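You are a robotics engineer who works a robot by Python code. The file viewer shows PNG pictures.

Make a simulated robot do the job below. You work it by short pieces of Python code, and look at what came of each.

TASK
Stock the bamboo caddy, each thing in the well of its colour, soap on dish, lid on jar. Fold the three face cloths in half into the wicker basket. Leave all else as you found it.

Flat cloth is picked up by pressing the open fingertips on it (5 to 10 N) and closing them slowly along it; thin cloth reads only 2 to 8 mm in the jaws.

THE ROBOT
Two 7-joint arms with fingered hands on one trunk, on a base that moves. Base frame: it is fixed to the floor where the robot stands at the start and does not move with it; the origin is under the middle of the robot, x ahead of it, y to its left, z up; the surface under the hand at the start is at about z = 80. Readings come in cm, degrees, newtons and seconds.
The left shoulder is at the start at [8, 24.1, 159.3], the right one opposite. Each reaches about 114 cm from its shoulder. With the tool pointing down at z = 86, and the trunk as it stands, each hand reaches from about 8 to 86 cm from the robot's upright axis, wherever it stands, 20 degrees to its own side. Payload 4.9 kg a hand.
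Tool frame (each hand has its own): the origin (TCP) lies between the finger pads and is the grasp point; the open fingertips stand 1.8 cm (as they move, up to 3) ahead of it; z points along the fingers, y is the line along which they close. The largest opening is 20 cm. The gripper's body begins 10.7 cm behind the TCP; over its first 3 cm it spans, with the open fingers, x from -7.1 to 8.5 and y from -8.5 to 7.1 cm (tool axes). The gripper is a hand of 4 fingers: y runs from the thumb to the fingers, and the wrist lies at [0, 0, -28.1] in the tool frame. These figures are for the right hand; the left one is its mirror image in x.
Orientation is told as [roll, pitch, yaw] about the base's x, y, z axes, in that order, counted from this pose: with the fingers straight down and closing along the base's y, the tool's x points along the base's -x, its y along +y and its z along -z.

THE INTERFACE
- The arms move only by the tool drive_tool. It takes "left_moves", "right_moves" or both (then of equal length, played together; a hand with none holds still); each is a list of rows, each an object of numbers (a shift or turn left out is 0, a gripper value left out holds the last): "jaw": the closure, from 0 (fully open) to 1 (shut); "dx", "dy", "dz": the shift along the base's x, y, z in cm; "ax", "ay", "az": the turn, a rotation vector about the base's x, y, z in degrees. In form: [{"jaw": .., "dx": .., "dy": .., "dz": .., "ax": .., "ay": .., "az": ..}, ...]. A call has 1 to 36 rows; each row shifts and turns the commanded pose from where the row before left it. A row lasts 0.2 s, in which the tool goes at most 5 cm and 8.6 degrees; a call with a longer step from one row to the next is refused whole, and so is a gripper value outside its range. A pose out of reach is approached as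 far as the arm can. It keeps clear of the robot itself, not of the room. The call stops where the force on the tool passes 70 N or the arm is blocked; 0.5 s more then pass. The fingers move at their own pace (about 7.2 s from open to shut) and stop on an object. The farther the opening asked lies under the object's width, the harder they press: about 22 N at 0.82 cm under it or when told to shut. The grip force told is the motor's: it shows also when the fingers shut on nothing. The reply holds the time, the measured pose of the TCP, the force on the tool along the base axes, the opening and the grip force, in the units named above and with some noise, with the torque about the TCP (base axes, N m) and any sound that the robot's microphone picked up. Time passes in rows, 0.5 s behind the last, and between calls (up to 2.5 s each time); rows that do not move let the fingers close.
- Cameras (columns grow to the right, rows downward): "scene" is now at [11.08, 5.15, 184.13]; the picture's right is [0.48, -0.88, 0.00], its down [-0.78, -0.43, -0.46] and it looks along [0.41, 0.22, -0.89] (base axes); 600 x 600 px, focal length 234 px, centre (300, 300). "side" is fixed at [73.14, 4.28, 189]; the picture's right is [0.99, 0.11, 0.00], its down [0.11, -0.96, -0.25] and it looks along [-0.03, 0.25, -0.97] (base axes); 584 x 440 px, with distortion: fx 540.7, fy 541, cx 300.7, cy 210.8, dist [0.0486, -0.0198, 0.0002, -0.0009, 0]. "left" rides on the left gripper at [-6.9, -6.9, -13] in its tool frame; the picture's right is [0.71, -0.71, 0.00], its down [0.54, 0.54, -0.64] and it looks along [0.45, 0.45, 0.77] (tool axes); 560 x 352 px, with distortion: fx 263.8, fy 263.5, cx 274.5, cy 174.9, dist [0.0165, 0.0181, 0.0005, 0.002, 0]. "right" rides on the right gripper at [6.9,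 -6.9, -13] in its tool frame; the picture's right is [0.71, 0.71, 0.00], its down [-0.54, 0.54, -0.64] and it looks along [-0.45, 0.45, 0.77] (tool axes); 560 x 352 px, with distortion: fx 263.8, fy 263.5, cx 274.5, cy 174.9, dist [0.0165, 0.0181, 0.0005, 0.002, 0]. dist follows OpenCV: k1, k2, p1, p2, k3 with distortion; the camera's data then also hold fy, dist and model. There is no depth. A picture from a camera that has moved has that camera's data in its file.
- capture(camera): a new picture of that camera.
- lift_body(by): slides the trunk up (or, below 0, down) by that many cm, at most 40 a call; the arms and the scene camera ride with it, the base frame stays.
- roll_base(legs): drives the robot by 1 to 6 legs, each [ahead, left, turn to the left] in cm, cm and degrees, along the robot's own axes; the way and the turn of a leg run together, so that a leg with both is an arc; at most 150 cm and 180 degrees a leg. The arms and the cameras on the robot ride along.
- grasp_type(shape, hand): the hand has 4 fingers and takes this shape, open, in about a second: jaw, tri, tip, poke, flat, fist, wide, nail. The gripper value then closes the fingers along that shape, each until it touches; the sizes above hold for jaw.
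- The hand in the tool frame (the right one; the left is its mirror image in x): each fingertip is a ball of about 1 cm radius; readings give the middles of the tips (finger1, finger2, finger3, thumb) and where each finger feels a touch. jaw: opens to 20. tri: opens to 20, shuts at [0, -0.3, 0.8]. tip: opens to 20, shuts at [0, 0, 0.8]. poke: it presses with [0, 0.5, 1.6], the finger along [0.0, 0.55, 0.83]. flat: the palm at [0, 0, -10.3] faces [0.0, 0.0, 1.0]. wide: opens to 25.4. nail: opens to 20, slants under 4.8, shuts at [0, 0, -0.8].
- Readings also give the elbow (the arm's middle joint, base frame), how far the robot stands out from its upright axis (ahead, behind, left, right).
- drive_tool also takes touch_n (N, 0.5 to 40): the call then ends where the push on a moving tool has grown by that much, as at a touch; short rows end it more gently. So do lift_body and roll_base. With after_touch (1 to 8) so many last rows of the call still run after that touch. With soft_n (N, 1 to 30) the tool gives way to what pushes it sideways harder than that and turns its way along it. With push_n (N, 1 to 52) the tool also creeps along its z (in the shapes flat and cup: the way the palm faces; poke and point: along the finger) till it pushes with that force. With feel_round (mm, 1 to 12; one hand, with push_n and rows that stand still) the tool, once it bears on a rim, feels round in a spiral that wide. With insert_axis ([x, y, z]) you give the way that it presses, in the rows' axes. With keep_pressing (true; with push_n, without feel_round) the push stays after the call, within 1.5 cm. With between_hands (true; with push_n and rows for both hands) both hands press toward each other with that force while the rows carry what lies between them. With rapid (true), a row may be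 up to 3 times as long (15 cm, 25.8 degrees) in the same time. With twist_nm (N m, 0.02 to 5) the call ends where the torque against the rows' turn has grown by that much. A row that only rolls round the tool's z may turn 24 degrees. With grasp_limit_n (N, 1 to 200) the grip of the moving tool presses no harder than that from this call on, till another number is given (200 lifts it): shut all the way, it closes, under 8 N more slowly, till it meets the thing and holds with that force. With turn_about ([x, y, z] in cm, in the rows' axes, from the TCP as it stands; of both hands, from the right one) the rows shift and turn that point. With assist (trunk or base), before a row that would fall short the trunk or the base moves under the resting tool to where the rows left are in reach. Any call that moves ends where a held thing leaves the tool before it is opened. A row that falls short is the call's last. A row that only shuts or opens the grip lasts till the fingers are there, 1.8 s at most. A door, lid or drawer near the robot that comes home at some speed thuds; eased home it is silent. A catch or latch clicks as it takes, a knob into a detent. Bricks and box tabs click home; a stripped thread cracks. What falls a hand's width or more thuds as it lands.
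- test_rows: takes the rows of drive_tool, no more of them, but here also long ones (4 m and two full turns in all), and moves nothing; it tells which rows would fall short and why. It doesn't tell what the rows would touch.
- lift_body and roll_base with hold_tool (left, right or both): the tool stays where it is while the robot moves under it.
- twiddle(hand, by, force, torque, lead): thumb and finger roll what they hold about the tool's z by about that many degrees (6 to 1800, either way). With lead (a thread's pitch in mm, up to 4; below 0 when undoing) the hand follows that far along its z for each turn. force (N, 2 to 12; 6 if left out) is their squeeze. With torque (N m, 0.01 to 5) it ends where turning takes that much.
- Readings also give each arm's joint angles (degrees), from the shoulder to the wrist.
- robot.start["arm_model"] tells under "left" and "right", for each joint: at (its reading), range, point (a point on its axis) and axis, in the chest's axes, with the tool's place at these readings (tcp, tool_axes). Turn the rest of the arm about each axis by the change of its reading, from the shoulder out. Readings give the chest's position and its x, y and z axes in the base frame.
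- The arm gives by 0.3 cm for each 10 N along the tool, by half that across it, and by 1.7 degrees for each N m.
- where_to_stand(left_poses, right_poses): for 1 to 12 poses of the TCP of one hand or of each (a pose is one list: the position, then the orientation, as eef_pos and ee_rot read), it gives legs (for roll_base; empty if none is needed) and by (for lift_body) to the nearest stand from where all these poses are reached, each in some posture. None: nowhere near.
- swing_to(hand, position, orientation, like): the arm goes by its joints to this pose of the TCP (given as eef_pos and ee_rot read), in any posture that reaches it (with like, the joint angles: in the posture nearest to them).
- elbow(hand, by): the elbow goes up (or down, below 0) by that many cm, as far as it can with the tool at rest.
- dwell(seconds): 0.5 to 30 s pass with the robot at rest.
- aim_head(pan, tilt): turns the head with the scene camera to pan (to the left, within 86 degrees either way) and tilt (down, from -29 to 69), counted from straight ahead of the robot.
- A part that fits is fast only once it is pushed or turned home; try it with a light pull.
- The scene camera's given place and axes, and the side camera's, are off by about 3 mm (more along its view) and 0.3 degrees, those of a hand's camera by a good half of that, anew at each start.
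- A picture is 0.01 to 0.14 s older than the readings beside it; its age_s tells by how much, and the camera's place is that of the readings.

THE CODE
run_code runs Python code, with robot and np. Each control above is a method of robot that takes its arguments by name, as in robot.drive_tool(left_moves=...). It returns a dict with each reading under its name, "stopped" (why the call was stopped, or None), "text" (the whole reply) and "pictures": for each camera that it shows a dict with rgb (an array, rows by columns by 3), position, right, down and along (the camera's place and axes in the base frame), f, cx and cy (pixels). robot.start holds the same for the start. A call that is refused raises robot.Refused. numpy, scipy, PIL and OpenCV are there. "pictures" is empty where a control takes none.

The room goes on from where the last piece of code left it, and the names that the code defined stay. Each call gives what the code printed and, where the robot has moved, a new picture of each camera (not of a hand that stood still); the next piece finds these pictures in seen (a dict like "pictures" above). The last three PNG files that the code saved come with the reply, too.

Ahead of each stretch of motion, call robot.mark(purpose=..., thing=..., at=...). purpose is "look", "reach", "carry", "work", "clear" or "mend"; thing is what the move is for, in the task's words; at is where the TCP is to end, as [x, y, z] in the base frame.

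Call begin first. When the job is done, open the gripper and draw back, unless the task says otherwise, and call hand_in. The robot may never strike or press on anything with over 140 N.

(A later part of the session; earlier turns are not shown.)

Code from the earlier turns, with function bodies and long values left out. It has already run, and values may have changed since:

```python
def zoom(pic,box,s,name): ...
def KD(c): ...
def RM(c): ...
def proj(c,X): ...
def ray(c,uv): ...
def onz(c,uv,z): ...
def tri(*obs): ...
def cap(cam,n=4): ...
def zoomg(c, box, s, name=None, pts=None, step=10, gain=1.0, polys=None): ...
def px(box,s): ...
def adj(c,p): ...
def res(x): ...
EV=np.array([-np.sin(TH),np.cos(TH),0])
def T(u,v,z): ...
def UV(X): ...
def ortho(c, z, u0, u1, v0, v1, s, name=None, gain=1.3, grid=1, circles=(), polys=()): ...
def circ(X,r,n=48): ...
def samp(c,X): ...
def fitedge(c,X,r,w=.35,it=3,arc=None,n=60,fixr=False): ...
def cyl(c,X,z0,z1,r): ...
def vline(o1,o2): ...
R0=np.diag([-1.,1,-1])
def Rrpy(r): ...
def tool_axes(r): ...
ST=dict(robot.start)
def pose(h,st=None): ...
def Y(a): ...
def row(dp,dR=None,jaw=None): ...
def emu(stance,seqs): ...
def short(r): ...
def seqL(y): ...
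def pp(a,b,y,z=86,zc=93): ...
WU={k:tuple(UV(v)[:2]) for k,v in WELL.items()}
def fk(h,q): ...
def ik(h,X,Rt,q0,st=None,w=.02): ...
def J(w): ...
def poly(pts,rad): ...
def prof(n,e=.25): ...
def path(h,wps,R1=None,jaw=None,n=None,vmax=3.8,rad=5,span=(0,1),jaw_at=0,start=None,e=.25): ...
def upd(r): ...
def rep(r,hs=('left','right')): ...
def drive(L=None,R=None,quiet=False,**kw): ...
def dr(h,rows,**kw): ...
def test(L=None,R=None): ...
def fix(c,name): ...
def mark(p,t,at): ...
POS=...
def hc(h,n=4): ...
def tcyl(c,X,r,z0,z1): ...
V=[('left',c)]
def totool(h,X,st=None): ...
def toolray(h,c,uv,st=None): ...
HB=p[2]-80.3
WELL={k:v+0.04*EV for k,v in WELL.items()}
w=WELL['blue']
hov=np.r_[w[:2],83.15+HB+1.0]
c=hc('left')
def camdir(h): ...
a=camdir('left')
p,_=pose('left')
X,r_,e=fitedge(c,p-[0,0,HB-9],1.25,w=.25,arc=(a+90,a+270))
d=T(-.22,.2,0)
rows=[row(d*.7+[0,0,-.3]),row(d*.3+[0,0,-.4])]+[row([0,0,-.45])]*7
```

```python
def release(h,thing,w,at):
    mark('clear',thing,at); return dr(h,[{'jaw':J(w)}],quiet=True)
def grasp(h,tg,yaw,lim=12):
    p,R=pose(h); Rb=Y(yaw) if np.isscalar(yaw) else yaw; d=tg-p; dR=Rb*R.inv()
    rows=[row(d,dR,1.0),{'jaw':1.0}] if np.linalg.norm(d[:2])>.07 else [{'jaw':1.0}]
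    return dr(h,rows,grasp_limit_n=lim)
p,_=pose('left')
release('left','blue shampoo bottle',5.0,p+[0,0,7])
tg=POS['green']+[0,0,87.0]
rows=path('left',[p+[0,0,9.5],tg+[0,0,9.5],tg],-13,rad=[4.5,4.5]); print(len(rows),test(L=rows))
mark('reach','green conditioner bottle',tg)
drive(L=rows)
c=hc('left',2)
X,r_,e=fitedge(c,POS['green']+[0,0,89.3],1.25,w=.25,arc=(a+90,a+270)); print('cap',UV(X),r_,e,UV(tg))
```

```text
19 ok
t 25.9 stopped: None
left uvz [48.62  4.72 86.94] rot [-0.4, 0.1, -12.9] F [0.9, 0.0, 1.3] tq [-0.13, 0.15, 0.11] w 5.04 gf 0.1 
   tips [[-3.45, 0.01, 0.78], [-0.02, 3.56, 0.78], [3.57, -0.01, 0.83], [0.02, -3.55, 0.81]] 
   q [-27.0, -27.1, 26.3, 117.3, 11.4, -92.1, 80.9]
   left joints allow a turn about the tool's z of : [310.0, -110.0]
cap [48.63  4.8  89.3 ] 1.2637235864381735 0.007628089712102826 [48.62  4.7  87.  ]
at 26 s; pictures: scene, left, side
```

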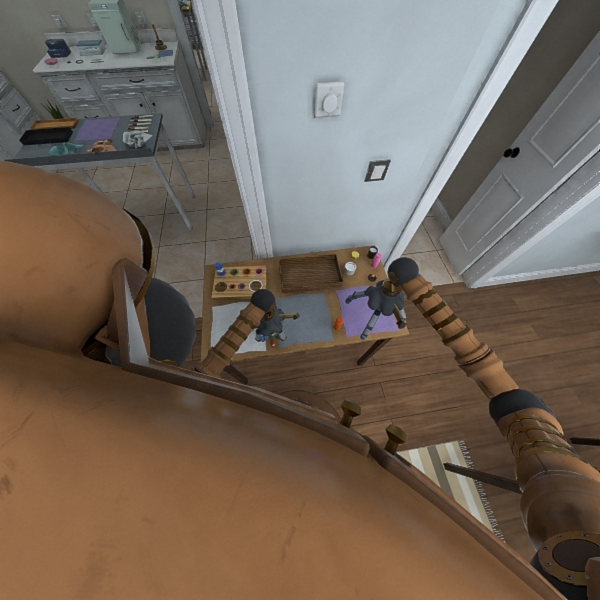

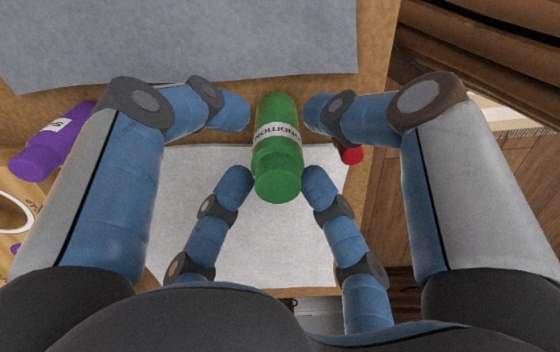

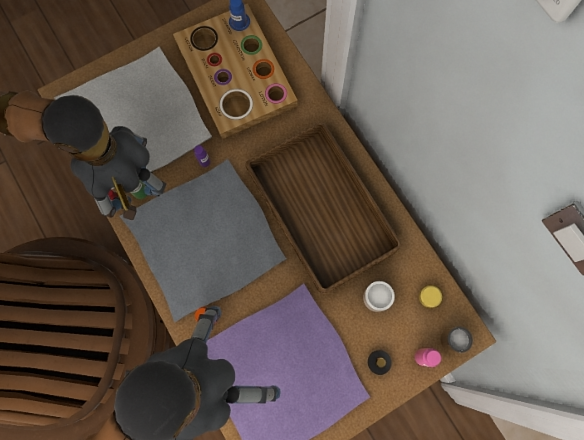

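```python
def carry(h,thing,k,yaw,lift=7.5,via=None,gap=1.0,R=None):
    global HB
    p,_=pose(h); HB=p[2]-80.3; w=WELL[k]; hov=np.r_[w[:2],83.15+HB+gap]; zc=p[2]+lift
    rows=path(h,[np.r_[p[:2],zc]]+([np.r_[v[:2],zc] for v in via] if via else [])+[np.r_[hov[:2],zc],hov],yaw,rad=[5]+[25]*len(via or [])+[5],span=(.1,.9))
    t=test(**{h[0].upper():rows}); print(len(rows),t)
    if t!='ok': return
    mark('carry',thing,np.r_[w[:2],81+HB]); return dr(h,rows)
def look(h,k,ro,rb,rc=None,H=None,box=(200,30,350,220),ri=None):
    c=hc(h); V.append((h,c)); a=camdir(h); p,_=pose(h)
    W,r_,e=fitedge(c,WELL[k],ro,w=.3,arc=(a-75,a+75)); print('ring free',UV(W),round(r_,3),round(e,3))
    W,r_,e=fitedge(c,W,ro,w=.2,arc=(a-75,a+75),fixr=True); print('ring',UV(W),'model',UV(WELL[k]),round(e,3))
    F,r_,e=fitedge(c,p-[0,0,HB],rb,w=.25,arc=(a-55,a+55),fixr=True); print('foot',UV(F),round(e,3),'tcp',UV(p))
    po=[proj(c,circ(W,ro)),proj(c,circ(F,rb))]
    if rc:
        X,r_,e=fitedge(c,p-[0,0,HB-H],rc,w=.25,arc=(a+90,a+270)); print('cap',UV(X),round(r_,3),round(e,3)); po.append(proj(c,circ(X,r_)))
    zoomg(c,box,6,'a.png',polys=po,gain=1.2)
    d=W-F; d[2]=0; print('corr uv',UV(d)); return d
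grasp('left',tg,-13)
carry('left','green conditioner bottle','green',-13)
d=look('left','green',2.34,1.57,1.26,9.0)
```

```text
t 27.5 stopped: None
left uvz [48.6   4.71 86.92] rot [-0.3, 0.1, -12.9] F [0.6, -0.1, 0.5] tq [-0.12, 0.11, 0.05] w 2.75 gf 8.1 
   tips [[-2.23, -0.05, 0.78], [0.05, 2.26, 0.79], [2.27, 0.07, 0.8], [0.0, -2.32, 0.82]] 
   q [-27.0, -27.1, 26.3, 117.3, 11.3, -92.0, 80.9]
   left_mean force : [0.64, 0.0, 1.39]
   left_touch : [[-1.58, 0.02, 0.76], [-0.11, 1.5, 0.8], [1.52, 0.0, 0.86], [0.02, -1.62, 0.84]]
   right_mean force : [-1.46, 1.42, 0.99]
   left joints allow a turn about the tool's z of : [310.0, -110.0]
16 ok
t 31.7 stopped: None
left uvz [84.52 21.68 90.78] rot [0.1, -0.1, -13.1] F [-1.2, -1.1, -2.7] tq [0.14, -0.14, 0.05] w 2.62 gf 11.9 
   tips [[-2.23, -0.05, 0.78], [0.01, 2.41, 0.77], [2.15, 0.0, 0.92], [-0.05, -2.13, 0.8]] 
   q [7.6, 30.5, 56.3, 75.0, -24.5, -91.8, 15.7]
   left_touch : [[-1.54, 0.02, 0.84], [-0.03, 1.65, 0.73], [1.57, 0.1, 0.92], [0.0, -1.53, 0.78]]
   left joints allow a turn about the tool's z of : [200.0, -170.0]
ring free [84.55 21.7  83.15] 2.342 0.007
ring [84.55 21.7  83.15] model [84.54 21.62 83.15] 0.007
foot [84.66 21.54 84.16] 0.009 tcp [84.52 21.68 90.78]
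cap [84.67 21.6  93.16] 1.28 0.011
corr uv [-0.11  0.16  0.  ]
at 32 s; pictures: scene, left, side, a.png
```

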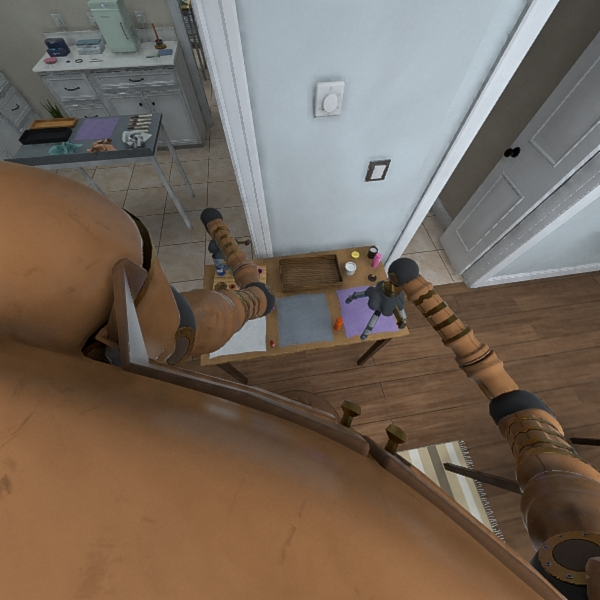

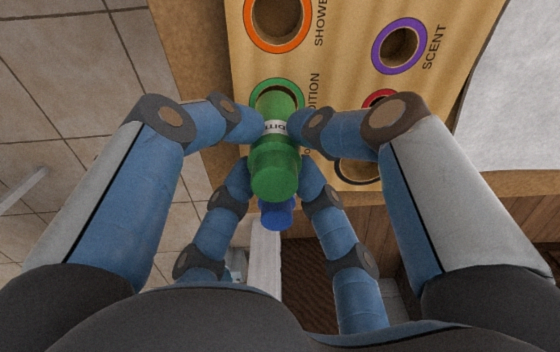

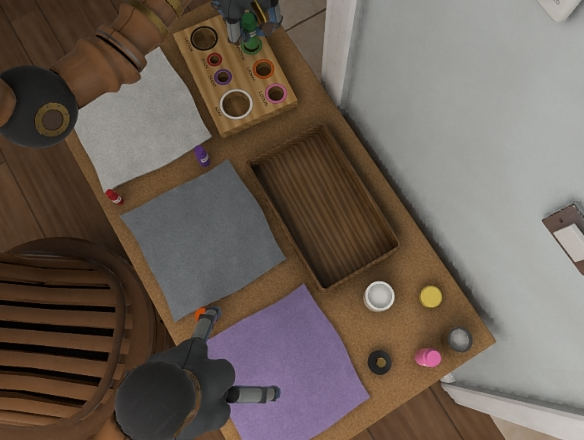

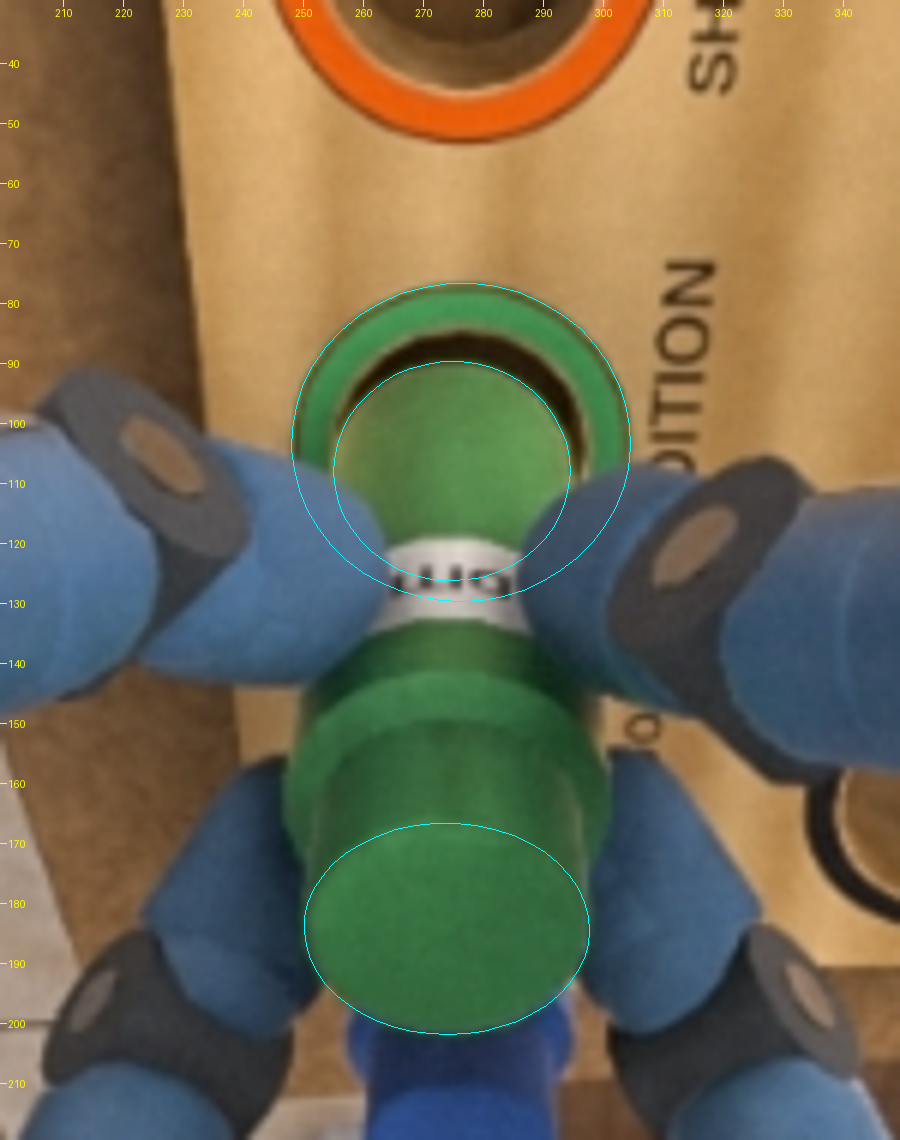

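```python
def insert(h,d,floor=80.95,tn=7):
    z=ST[h+'_eef_pos'][2]-HB; rest=z-floor+.15-.7; n=int(np.ceil(rest/.45))
    rows=[row(d*.7+[0,0,-.3]),row(d*.3+[0,0,-.4])]+[row([0,0,-rest/n])]*n
    r=dr(h,rows,touch_n=tn); print('foot z',ST[h+'_eef_pos'][2]-HB); return r
r=insert('left',d)
```

```text
t 33.6 stopped: None
left uvz [84.4  21.91 87.6 ] rot [0.1, -0.1, -13.1] F [-1.3, -1.3, 4.0] tq [0.27, -0.07, 0.11] w 2.6 gf 11.8 
   tips [[-2.23, -0.05, 0.78], [0.01, 2.41, 0.77], [2.15, 0.0, 0.92], [-0.05, -2.13, 0.8]] 
   q [9.1, 30.2, 56.1, 70.4, -24.2, -87.5, 16.3]
   left_touch : [[-1.59, 0.12, 0.77], [0.0, 1.67, 0.79], [1.62, 0.14, 0.88], [-0.04, -1.5, 0.8]]
   left joints allow a turn about the tool's z of : [200.0, -170.0]
foot z 80.97999999999999
at 34 s; pictures: scene, left, side
```

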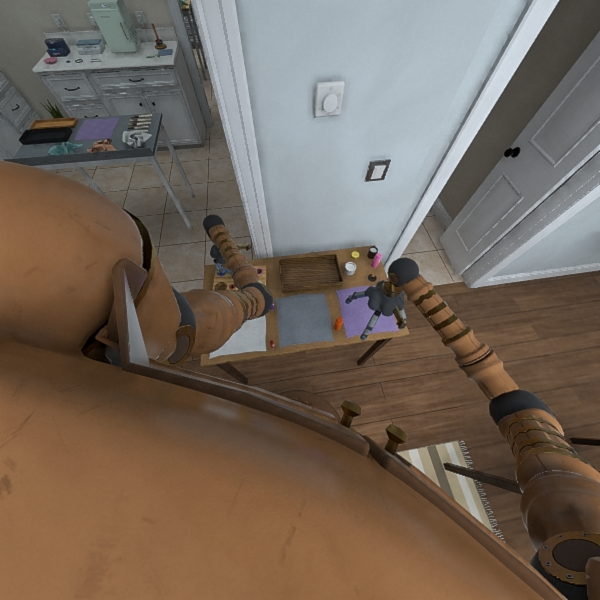

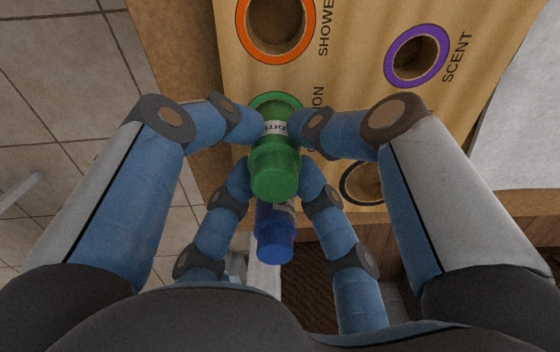

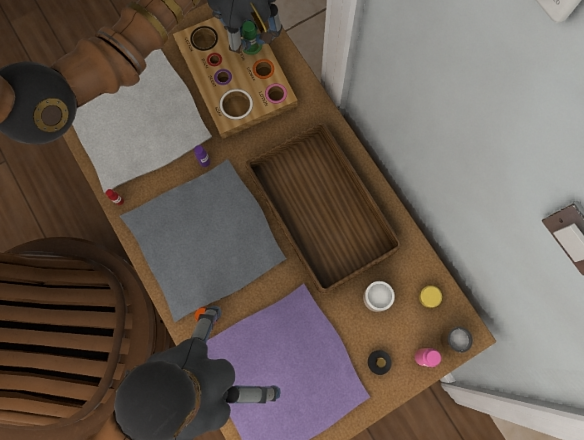

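```python
def reach(h,thing,tg,yaw,w,zc,via=None,rad=4.5,jaw_at=.2):
    p,_=pose(h)
    rows=path(h,[np.r_[p[:2],zc]]+([np.r_[v[:2],zc] for v in via] if via else [])+[np.r_[tg[:2],zc],tg],yaw,J(w),rad=[rad]+[25]*len(via or [])+[rad],jaw_at=jaw_at,span=(.1,.9))
    t=test(**{h[0].upper():rows}); print(len(rows),t)
    if t!='ok': return
    mark('reach',thing,tg); return dr(h,rows)
def capfit(h,k,z,r):
    c=hc(h,3); a=camdir(h); X,r_,e=fitedge(c,POS[k]+[0,0,z],r,w=.25,arc=(a+90,a+270)); print('top',UV(X),round(r_,3),round(e,3),'tcp',UV(pose(h)[0])); return c,X
p,_=pose('left')
release('left','green conditioner bottle',4.8,p+[0,0,7])
tg=POS['red']+[0,0,85.0]
reach('left','red balm',tg,-13,3.8,96.5)
c,X=capfit('left','red',86.43,.7)
```

```text
20 ok
t 39.9 stopped: None
left uvz [43.86  4.91 84.76] rot [0.1, 0.1, -12.7] F [0.3, -0.4, 0.0] tq [-0.04, 0.01, 0.08] w 3.72 gf 0.1 
   tips [[-2.89, -0.03, 0.81], [-0.06, 2.78, 0.8], [2.88, -0.1, 0.82], [0.02, -2.78, 0.76]] 
   q [-25.6, -31.8, 19.4, 117.8, 9.3, -86.9, 85.9]
   left joints allow a turn about the tool's z of : [320.0, -100.0]
top [43.98  5.16 86.43] 0.696 0.007 tcp [43.86  4.91 84.76]
at 40 s; pictures: scene, left, side
```

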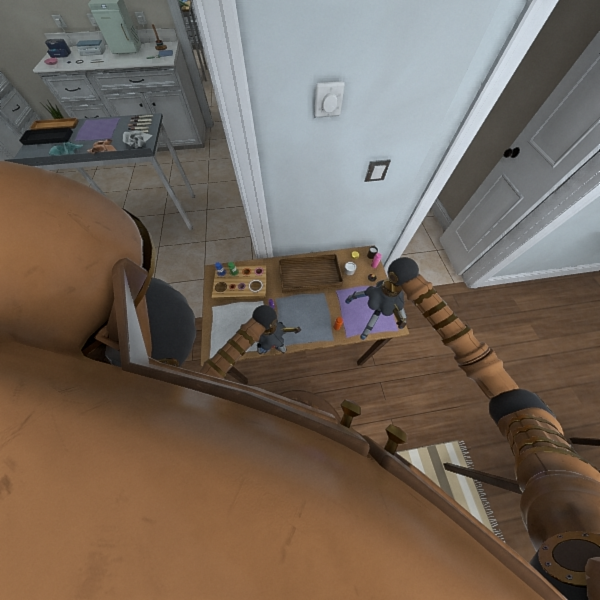

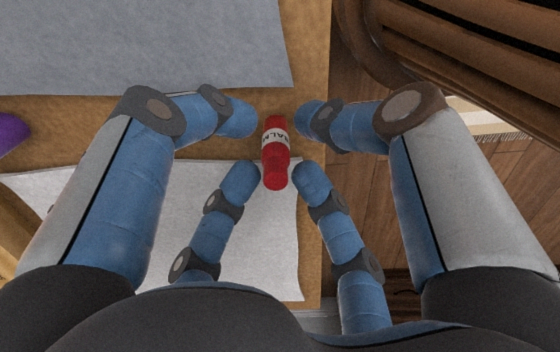

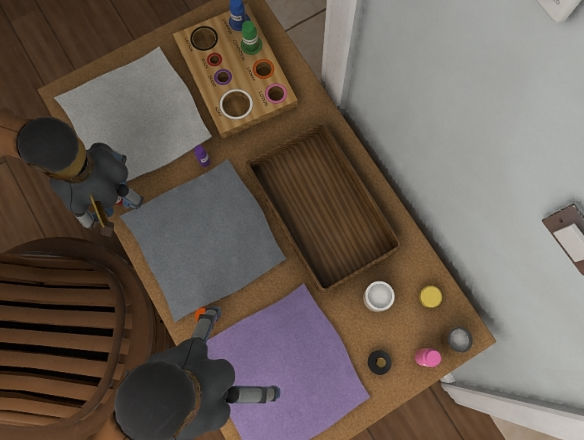

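```python
tg=T(43.96,5.08,84.95)
grasp('left',tg,-13)
carry('left','red balm','red',-13,lift=7)
d=look('left','red',1.65,.88,.7,6.13)
```

```text
t 41.4 stopped: None
left uvz [43.97  5.13 84.89] rot [0.0, 0.1, -13.2] F [-0.3, -0.5, -0.9] tq [0.02, -0.12, 0.05] w 1.43 gf 11.9 
   tips [[-1.55, 0.02, 0.85], [-0.04, 1.63, 0.76], [1.61, 0.02, 0.78], [0.02, -1.62, 0.72]] 
   q [-25.7, -31.9, 19.8, 118.0, 9.7, -87.1, 85.0]
   left_touch : [[-0.88, 0.03, 0.83], [0.05, 0.98, 0.79], [0.9, 0.01, 0.84], [0.02, -0.95, 0.7]]
   left joints allow a turn about the tool's z of : [320.0, -100.0]
14 ok
t 45.4 stopped: None
left uvz [75.98 22.54 88.8 ] rot [0.0, -0.3, -13.1] F [0.4, -1.0, 0.2] tq [0.12, 0.1, -0.01] w 1.41 gf 11.8 
   tips [[-1.55, 0.02, 0.85], [-0.04, 1.63, 0.76], [1.61, 0.02, 0.78], [0.02, -1.62, 0.72]] 
   q [-5.7, 19.9, 66.5, 87.7, -17.6, -94.7, 15.6]
   left_touch : [[-0.82, 0.01, 0.83], [-0.03, 0.92, 0.71], [0.93, 0.04, 0.72], [0.05, -0.86, 0.7]]
   left joints allow a turn about the tool's z of : [200.0, -190.0]
ring free [75.88 22.61 83.15] 1.657 0.006
ring [75.88 22.6  83.15] model [75.91 22.49 83.15] 0.007
foot [76.07 22.38 84.21] 0.013 tcp [75.98 22.54 88.8 ]
cap [76.08 22.48 90.34] 0.705 0.019
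corr uv [-0.19  0.22  0.  ]
at 45 s; pictures: scene, left, side, a.png
```

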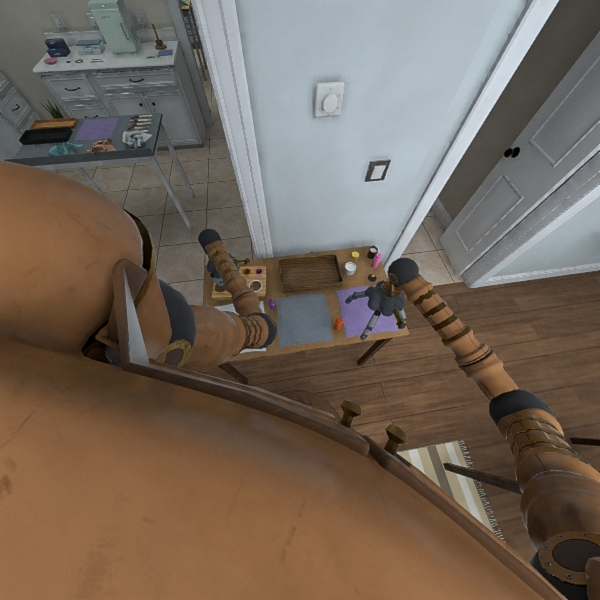

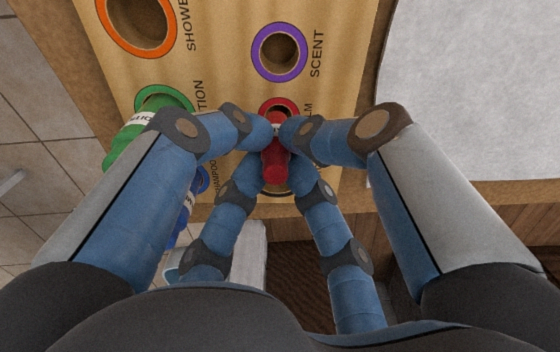

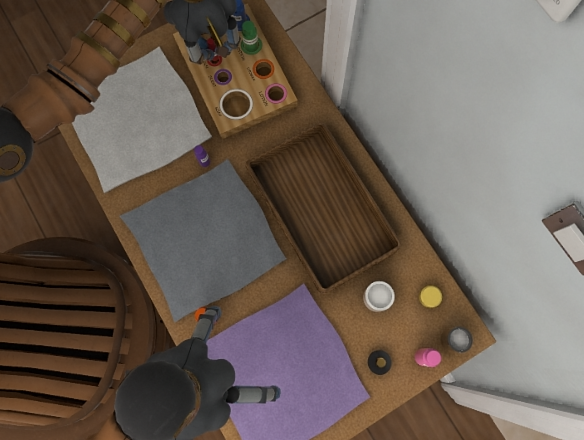

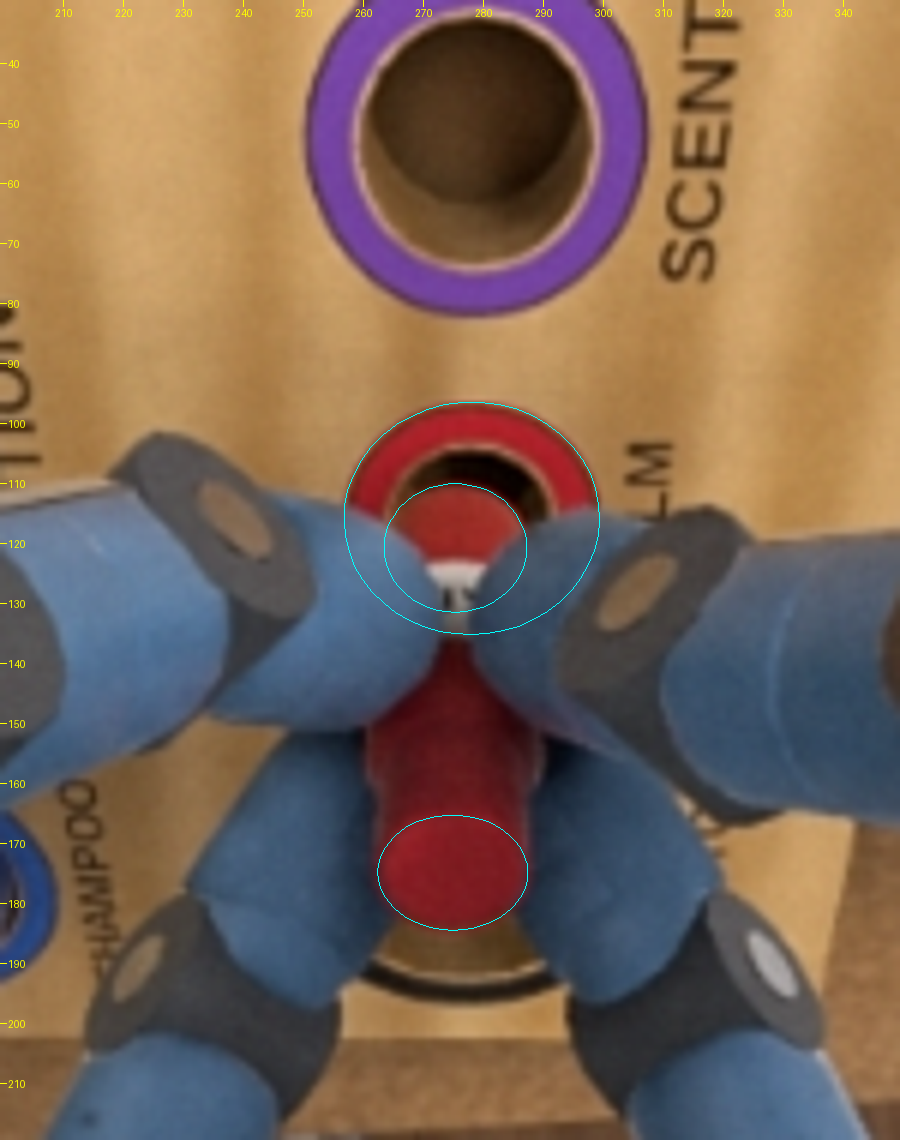

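```python
r=insert('left',T(-.17,.14,0),floor=81.0)
```

```text
t 47.3 stopped: None
left uvz [75.8  22.68 85.56] rot [-0.1, -0.3, -13.1] F [-2.0, 2.3, 4.8] tq [-0.4, -0.17, 0.08] w 1.41 gf 11.8 
   tips [[-1.55, 0.02, 0.85], [-0.04, 1.63, 0.76], [1.61, 0.02, 0.78], [0.02, -1.62, 0.72]] 
   q [-4.6, 19.4, 66.3, 83.3, -17.0, -90.4, 16.1]
   left_touch : [[-0.82, -0.01, 0.77], [-0.01, 0.89, 0.81], [0.84, -0.05, 0.78], [-0.08, -0.89, 0.8]]
   left joints allow a turn about the tool's z of : [200.0, -190.0]
foot z 80.97
at 47 s; pictures: scene, left, side
```

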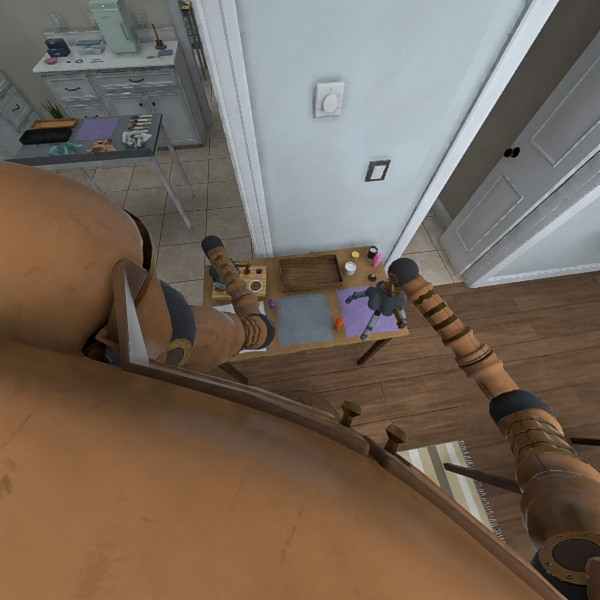

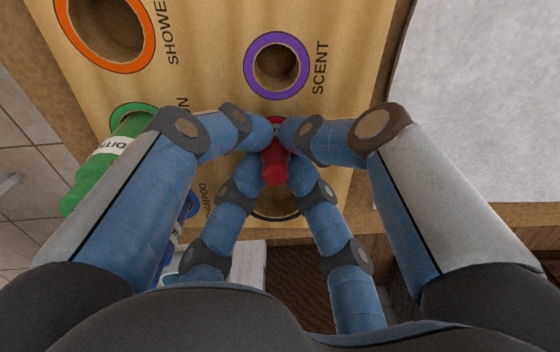

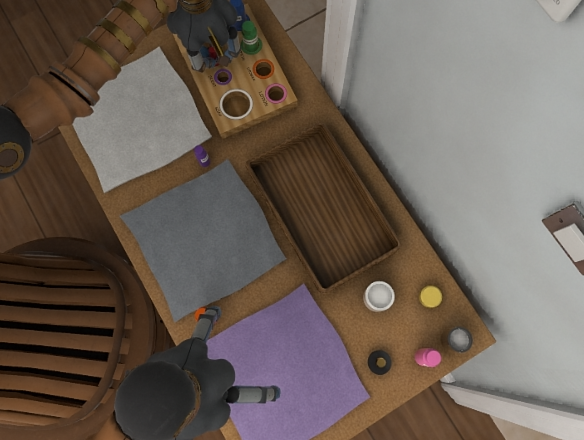

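```python
p,_=pose('left')
release('left','red balm',3.6,p+[0,0,7])
tg=POS['purple']+[0,0,85.7]
reach('left','purple scent bottle',tg,-13,4.4,93.5,rad=3.5)
c,X=capfit('left','purple',87.46,.9)
```

```text
12 ok
t 52.6 stopped: None
left uvz [63.21  3.83 85.4 ] rot [-0.2, 0.0, -13.0] F [0.3, -0.9, 0.0] tq [0.12, 0.04, 0.05] w 4.42 gf 0.0 
   tips [[-3.23, 0.05, 0.76], [-0.02, 3.17, 0.78], [3.17, -0.03, 0.82], [-0.01, -3.14, 0.77]] 
   q [-42.4, -9.0, 56.0, 100.0, 7.2, -94.2, 64.4]
   left joints allow a turn about the tool's z of : [290.0, -110.0]
top [63.27  4.08 87.46] 0.895 0.007 tcp [63.21  3.83 85.4 ]
at 53 s; pictures: scene, left, side
```

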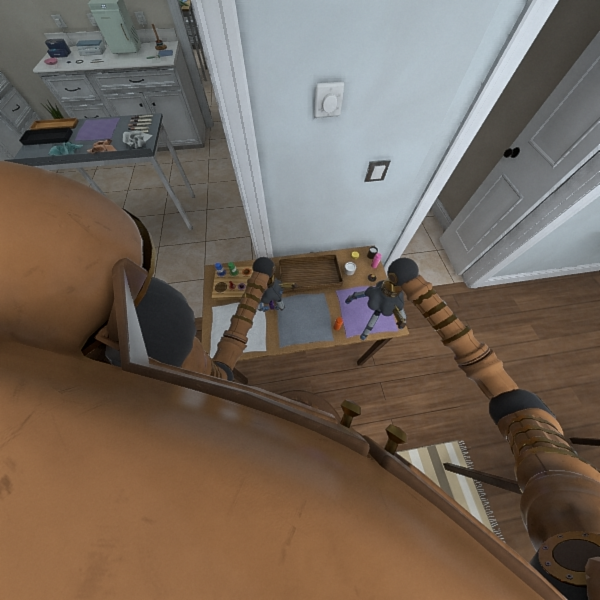

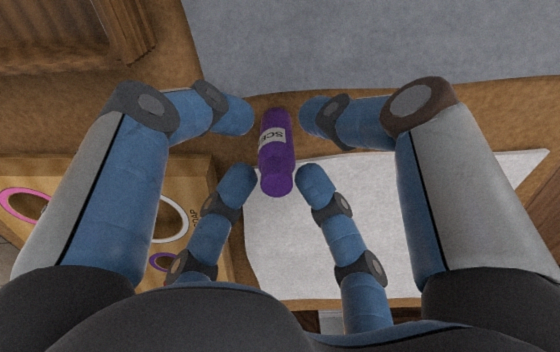

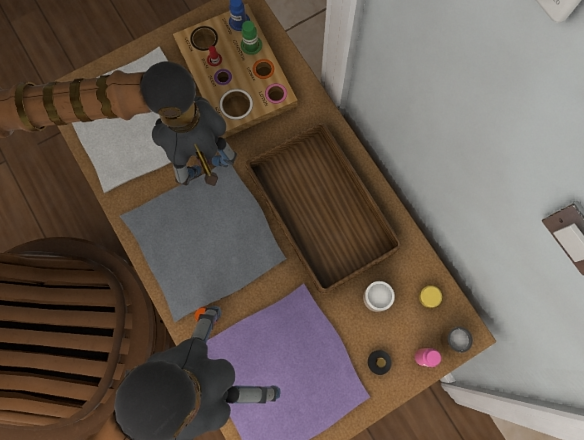

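```python
tg=T(63.27,4.0,85.6)
grasp('left',tg,-13)
carry('left','purple scent bottle','purple',-13,lift=7)
d=look('left','purple',1.91,1.15,.9,7.16)
```

```text
t 53.5 stopped: None
left uvz [63.26  4.02 85.6 ] rot [-0.1, 0.0, -12.9] F [-0.8, -1.8, -0.4] tq [0.35, -0.22, 0.04] w 2.4 gf 0.0 
   tips [[-2.4, 0.01, 0.77], [0.02, 2.16, 0.89], [2.28, -0.06, 0.81], [-0.02, -2.1, 0.76]] 
   q [-42.3, -9.1, 56.1, 100.3, 7.2, -94.4, 64.2]
   left joints allow a turn about the tool's z of : [290.0, -110.0]
9 ok
t 56.4 stopped: None
left uvz [75.54 17.95 89.47] rot [0.3, 0.0, -13.1] F [0.8, 0.3, -0.2] tq [-0.13, 0.24, 0.05] w 1.56 gf 8.9 
   tips [[-1.74, -0.01, 0.82], [0.03, 1.91, 0.92], [1.92, -0.07, 0.94], [-0.06, -1.81, 0.83]] 
   q [-12.7, 18.2, 66.9, 90.1, -16.7, -95.9, 21.6]
   left_touch : [[-1.07, 0.06, 0.89], [0.01, 1.23, 0.9], [1.23, 0.07, 0.87], [0.06, -1.0, 0.86]]
   left joints allow a turn about the tool's z of : [200.0, -190.0]
ring free [75.53 18.01 83.15] 1.902 0.002
ring [75.53 18.02 83.15] model [75.53 17.91 83.15] 0.006
foot [75.66 17.78 84.17] 0.012 tcp [75.54 17.95 89.47]
cap [75.51 17.89 91.33] 0.904 0.016
corr uv [-0.13  0.24  0.  ]
at 56 s; pictures: scene, left, side, a.png
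```

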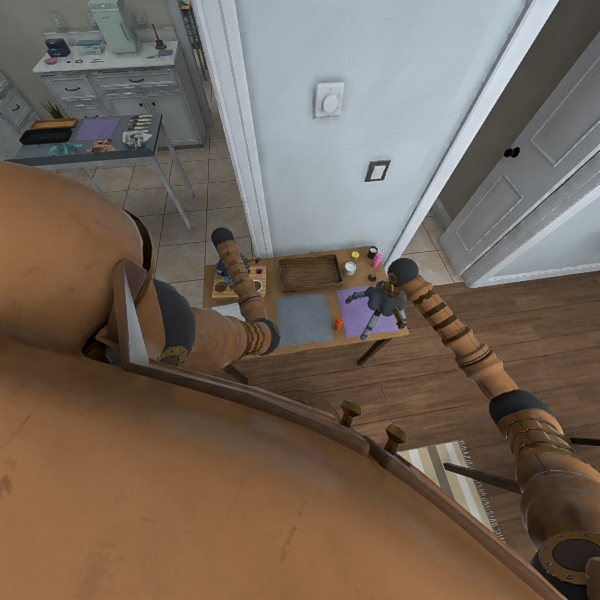

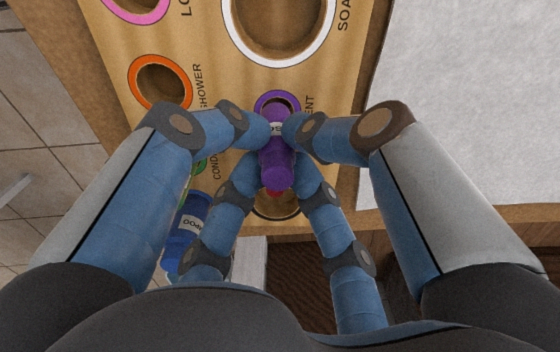

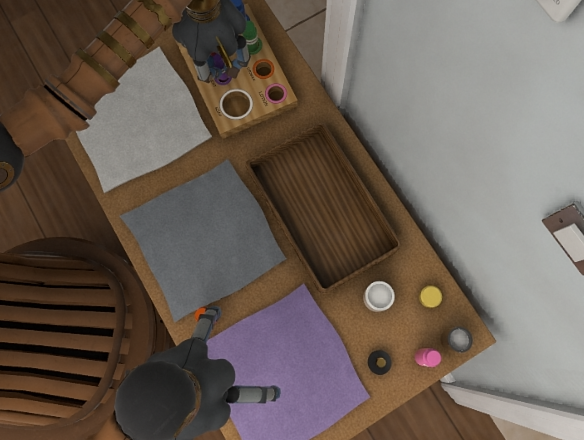

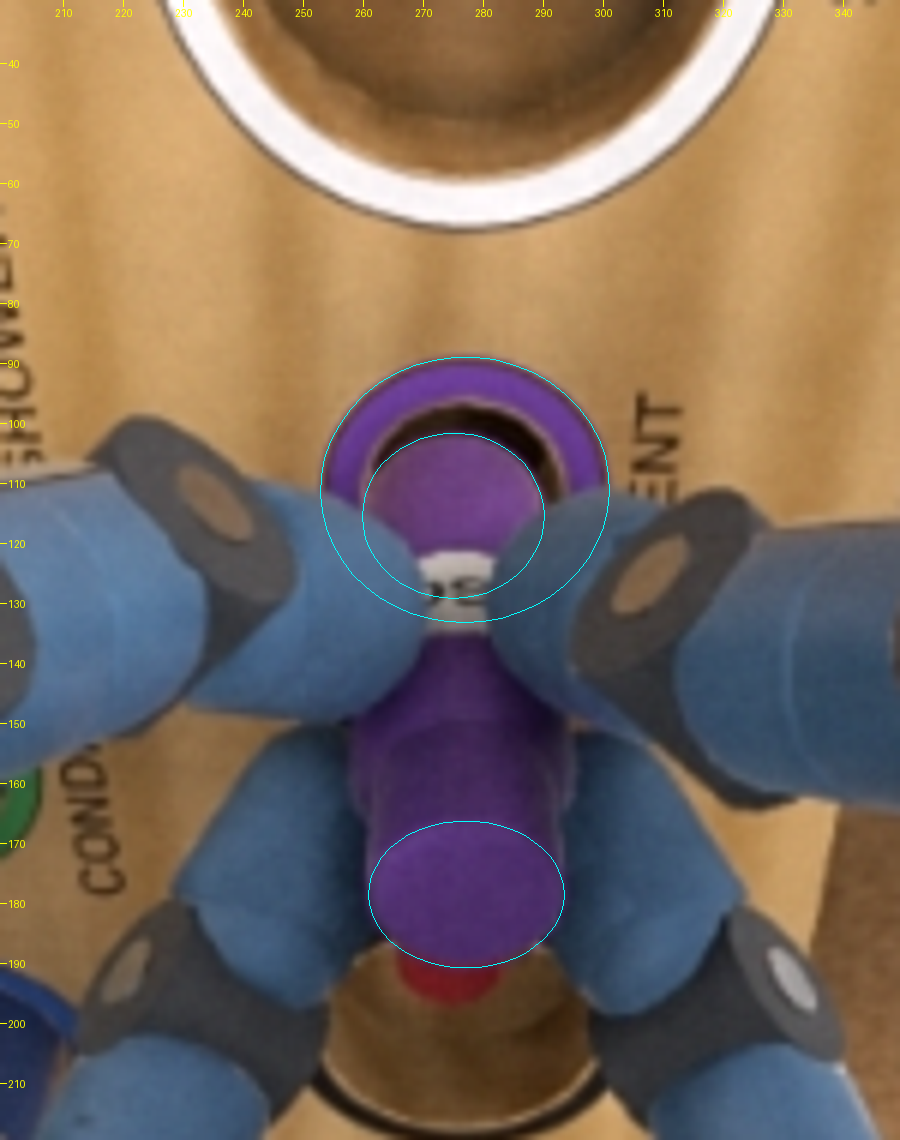

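```python
def grasp(h,tg,yaw,lim=12):
    p,R=pose(h); Rb=Y(yaw) if np.isscalar(yaw) else yaw; d=tg-p; dR=Rb*R.inv()
    rows=[row(d,dR),{'jaw':1.0}] if np.linalg.norm(d)>.1 else [{'jaw':1.0}]
    return dr(h,rows,grasp_limit_n=lim)
r=insert('left',T(-.12,.15,0),floor=81.0)
```

```text
t 58.8 stopped: stopped in row 8 (left hand): the force on the tool changed by as much as was asked; the commanded pose now lies on the row's line, as far along as the tool got
left uvz [75.48 18.12 86.56] rot [0.3, 0.0, -13.1] F [-0.5, -0.8, 0.3] tq [0.03, -0.14, -0.02] w 1.65 gf 10.8 
   tips [[-1.77, -0.05, 0.7], [0.0, 1.84, 0.88], [1.92, -0.07, 0.94], [-0.06, -1.81, 0.83]] 
   q [-11.8, 17.7, 66.7, 86.3, -16.1, -92.2, 22.1]
   left_touch : [[-1.13, 0.09, 0.85], [0.02, 1.08, 0.9], [1.2, -0.13, 0.93], [0.03, -1.1, 0.84]]
   left joints allow a turn about the tool's z of : [200.0, -190.0]
   stopped in row 8 (left hand) : the force on the tool changed by as much as was asked; the commanded pose now lies on the row's line, as far along as the tool got
foot z 81.26
at 59 s; pictures: scene, left, side
```

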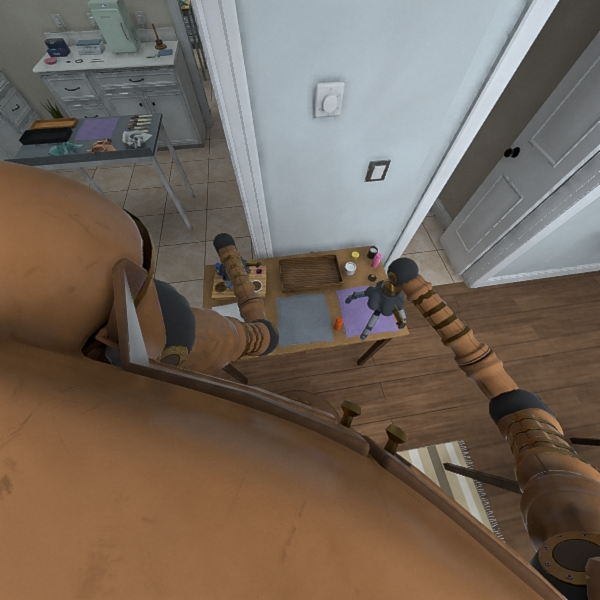

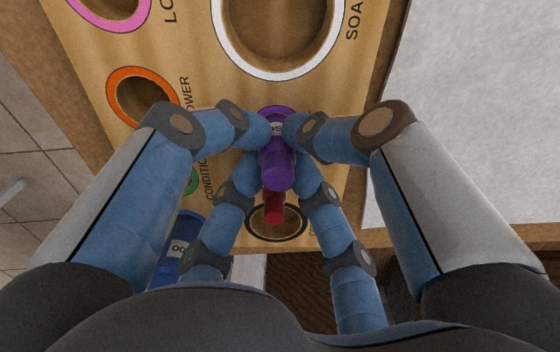

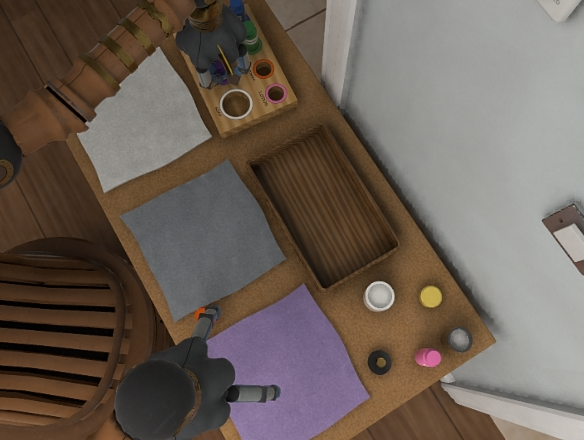

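```python
p,_=pose('left'); park=T(57,38,100)
release('left','purple scent bottle',4.4,park)
rows=path('left',[p+[0,0,11],park],-55,J(5.5),rad=5,span=(.3,1),jaw_at=.3); print(test(L=rows))
drive(L=rows)
def full(y): 
    s=[]
    for a,b,z in [((49.2,-25.5),WU['orange'],87),((81.4,-52.7),WU['pink'],87),((88.3,-52.9),WU['black'],85),((88.9,-43.7),WU['white'],82)]:
        s+=[(T(*a,z),y),(T(*b,96),y)] 
    return s
for st in [(6,0,37,-20),(8,0,37,-16),(8,0,37,-20)]:
    s=full(-13)
    print(st,short(emu(st,{'right':s[:4],'left':[(park,-55)]*4})),short(emu(st,{'right':s[4:],'left':[(park,-55)]*4})))
```

```text
ok
t 63.4 stopped: None
left uvz [ 56.86  37.99 100.06] rot [-0.1, 0.1, -54.9] F [-0.4, 0.7, -2.2] tq [-0.19, -0.04, 0.06] w 5.46 gf 0.2 
   tips [[-3.63, 0.06, 0.84], [-0.03, 3.75, 0.84], [3.68, -0.05, 0.82], [-0.03, -3.82, 0.75]] 
   q [-1.5, -6.9, 67.3, 118.4, 7.3, -114.7, -27.4]
   left joints allow a turn about the tool's z of : [200.0, -200.0]
(6, 0, 37, -20) ok ok
(8, 0, 37, -16) ok ok
(8, 0, 37, -20) ok ok
at 63 s; pictures: scene, left, side
```

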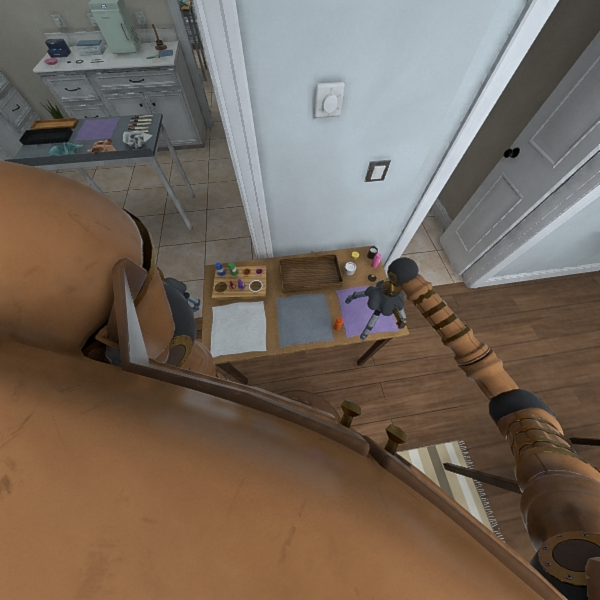

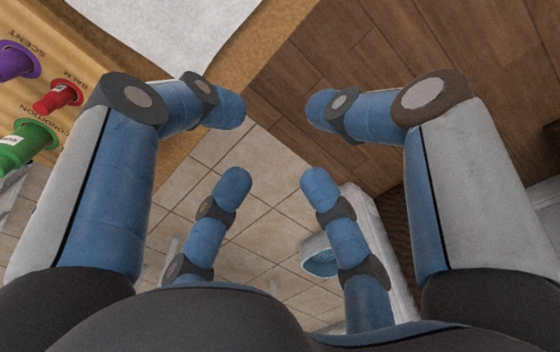

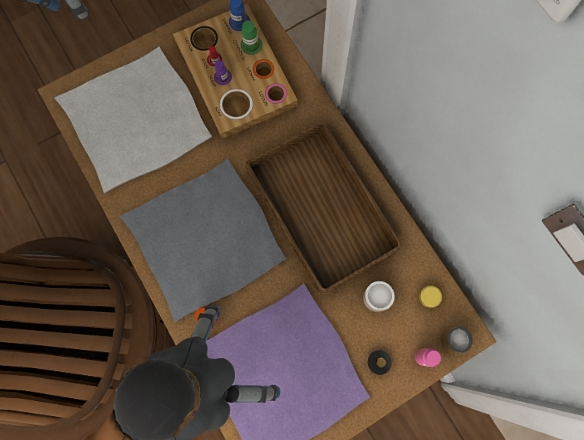

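```python
mark('reach','orange shower bottle',POS['orange']+[0,0,87])
r=robot.roll_base(legs=[[8.0,3.0,37.0]],hold_tool='both'); upd(r); rep(r); print(r['robot x, y, heading'],r['stands out'])
if not r['stopped']:
    r=robot.lift_body(by=-16,hold_tool='both'); upd(r); rep(r); print(r['chest position'],r['left_elbow'],r['right_elbow'])
```

```text
t 68.9 stopped: None
left uvz [58.1  36.36 99.99] rot [0.0, 0.1, -56.5] F [1.1, 0.4, 0.9] tq [-0.19, 0.23, 0.05] w 5.46 gf 0.0 
   tips [[-3.63, 0.06, 0.84], [-0.03, 3.75, 0.84], [3.68, -0.05, 0.82], [-0.03, -3.82, 0.75]] 
   q [-22.4, -1.2, 39.4, 115.6, 0.8, -114.6, -18.7]
right uvz [ 45.08 -37.75 100.76] rot [0.1, 0.1, -1.6] F [-0.2, 0.3, -1.6] tq [-0.09, -0.15, -0.01] w 20.0 gf 0.0 
   tips [[10.91, -0.06, 0.78], [-0.02, 10.89, 0.79], [-10.84, 0.0, 0.81], [0.09, -11.05, 0.83]] 
   q [106.7, 54.7, -125.5, 130.1, 41.7, -90.5, -18.1]
[6.64, 5.14, 35.8] [58.0, 30.0, 46.0, 68.0]
t 69.6 stopped: None
left uvz [ 58.1   36.35 100.02] rot [0.0, 0.1, -56.5] F [-0.1, 1.0, 1.4] tq [-0.32, -0.04, 0.04] w 5.46 gf 0.1 
   tips [[-3.63, 0.06, 0.84], [-0.03, 3.75, 0.84], [3.68, -0.05, 0.82], [-0.03, -3.82, 0.75]] 
   q [-23.3, -1.0, 40.4, 116.0, 0.7, -115.1, -18.8]
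right uvz [ 45.08 -37.75 100.8 ] rot [0.2, 0.1, -1.6] F [0.2, 0.3, -1.0] tq [-0.09, -0.03, -0.01] w 20.0 gf 0.1 
   tips [[10.91, -0.06, 0.78], [-0.02, 10.89, 0.79], [-10.84, 0.0, 0.81], [0.09, -11.05, 0.83]] 
   q [106.6, 54.8, -125.1, 130.5, 42.0, -90.8, -18.0]
   left hand out of reach, approached as far as the arm can : row 1
[7.28, 5.3, 159.09] [1.2, 32.6, 114.3] [42.0, -41.9, 131.4]
at 70 s; pictures: scene, right, left, side
```

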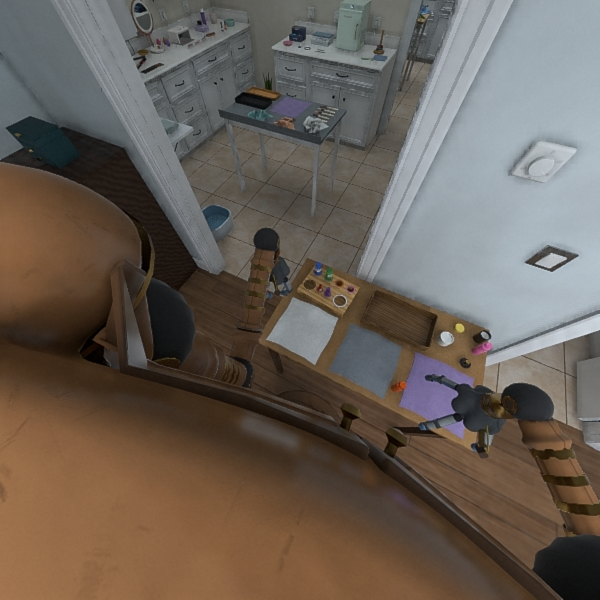

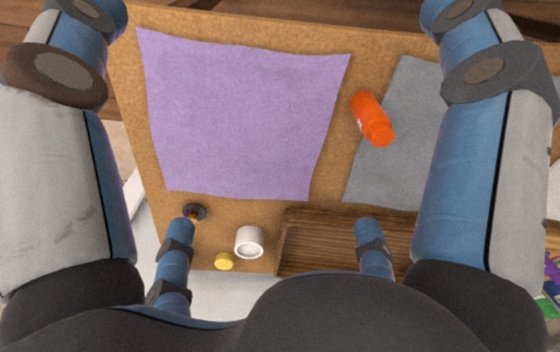

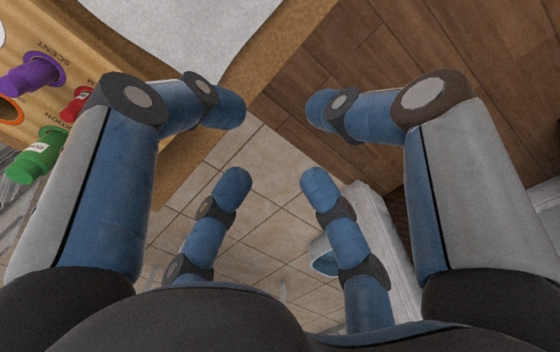

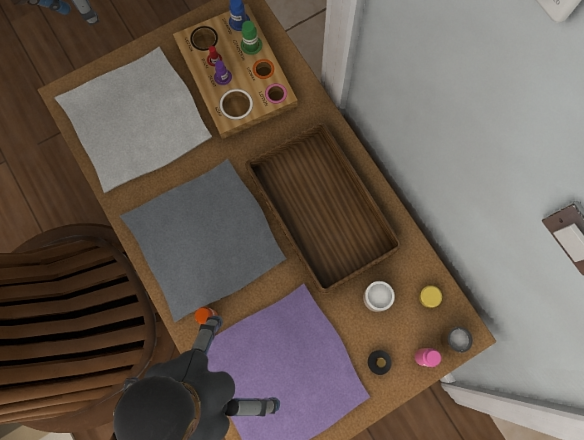

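```python
def emu2(dz,seqs):
    kw={}
    for h,seq in seqs.items():
        p,R=pose(h); rows=[]
        for (X,yaw) in seq:
            q=np.array(X)+[0,0,-dz]; Rq=(Y(yaw) if np.isscalar(yaw) else yaw)
            rows.append(row(q-p,Rq*R.inv())); p,R=q,Rq
        kw[h+'_moves']=rows
    return short(robot.test_rows(**kw))
for dz in (-14,-16):
    for a,b,z in [((49.2,-25.5),WU['orange'],87),((81.4,-52.7),WU['pink'],87),((88.3,-52.9),WU['black'],85),((88.9,-43.7),WU['white'],82)]:
        s=[(T(49.2,-25.5,87),-13),(T(*a,z+7),-13),(T(*a,z),-13),(T(*b,96),-13),(T(*b,z),-13)]
        print(dz,a,emu2(dz,{'right':s}))
c=hc('right')
X,r_,e=fitedge(c,POS['orange']+[0,0,89.3],1.26,w=.3); print(UV(X),UV(POS['orange']),r_,e)
X,r_,e=fitedge(c,POS['dish']+[0,0,84.16],2.82,w=.3); print(UV(X),UV(POS['dish']),r_,e)
```

```text
-14 (49.2, -25.5) ok
-14 (81.4, -52.7) ok
-14 (88.3, -52.9) ok
-14 (88.9, -43.7) ok
-16 (49.2, -25.5) ok
-16 (81.4, -52.7) ok
-16 (88.3, -52.9) ok
-16 (88.9, -43.7) ok
[ 49.22 -25.53  89.3 ] [ 49.19 -25.55   0.  ] 1.2582931872034815 0.023171330863113515
[ 79.79 -38.64  84.16] [ 79.83 -38.64   0.  ] 2.8685834874109104 0.040228443682901016
at 70 s; pictures: scene, side
```

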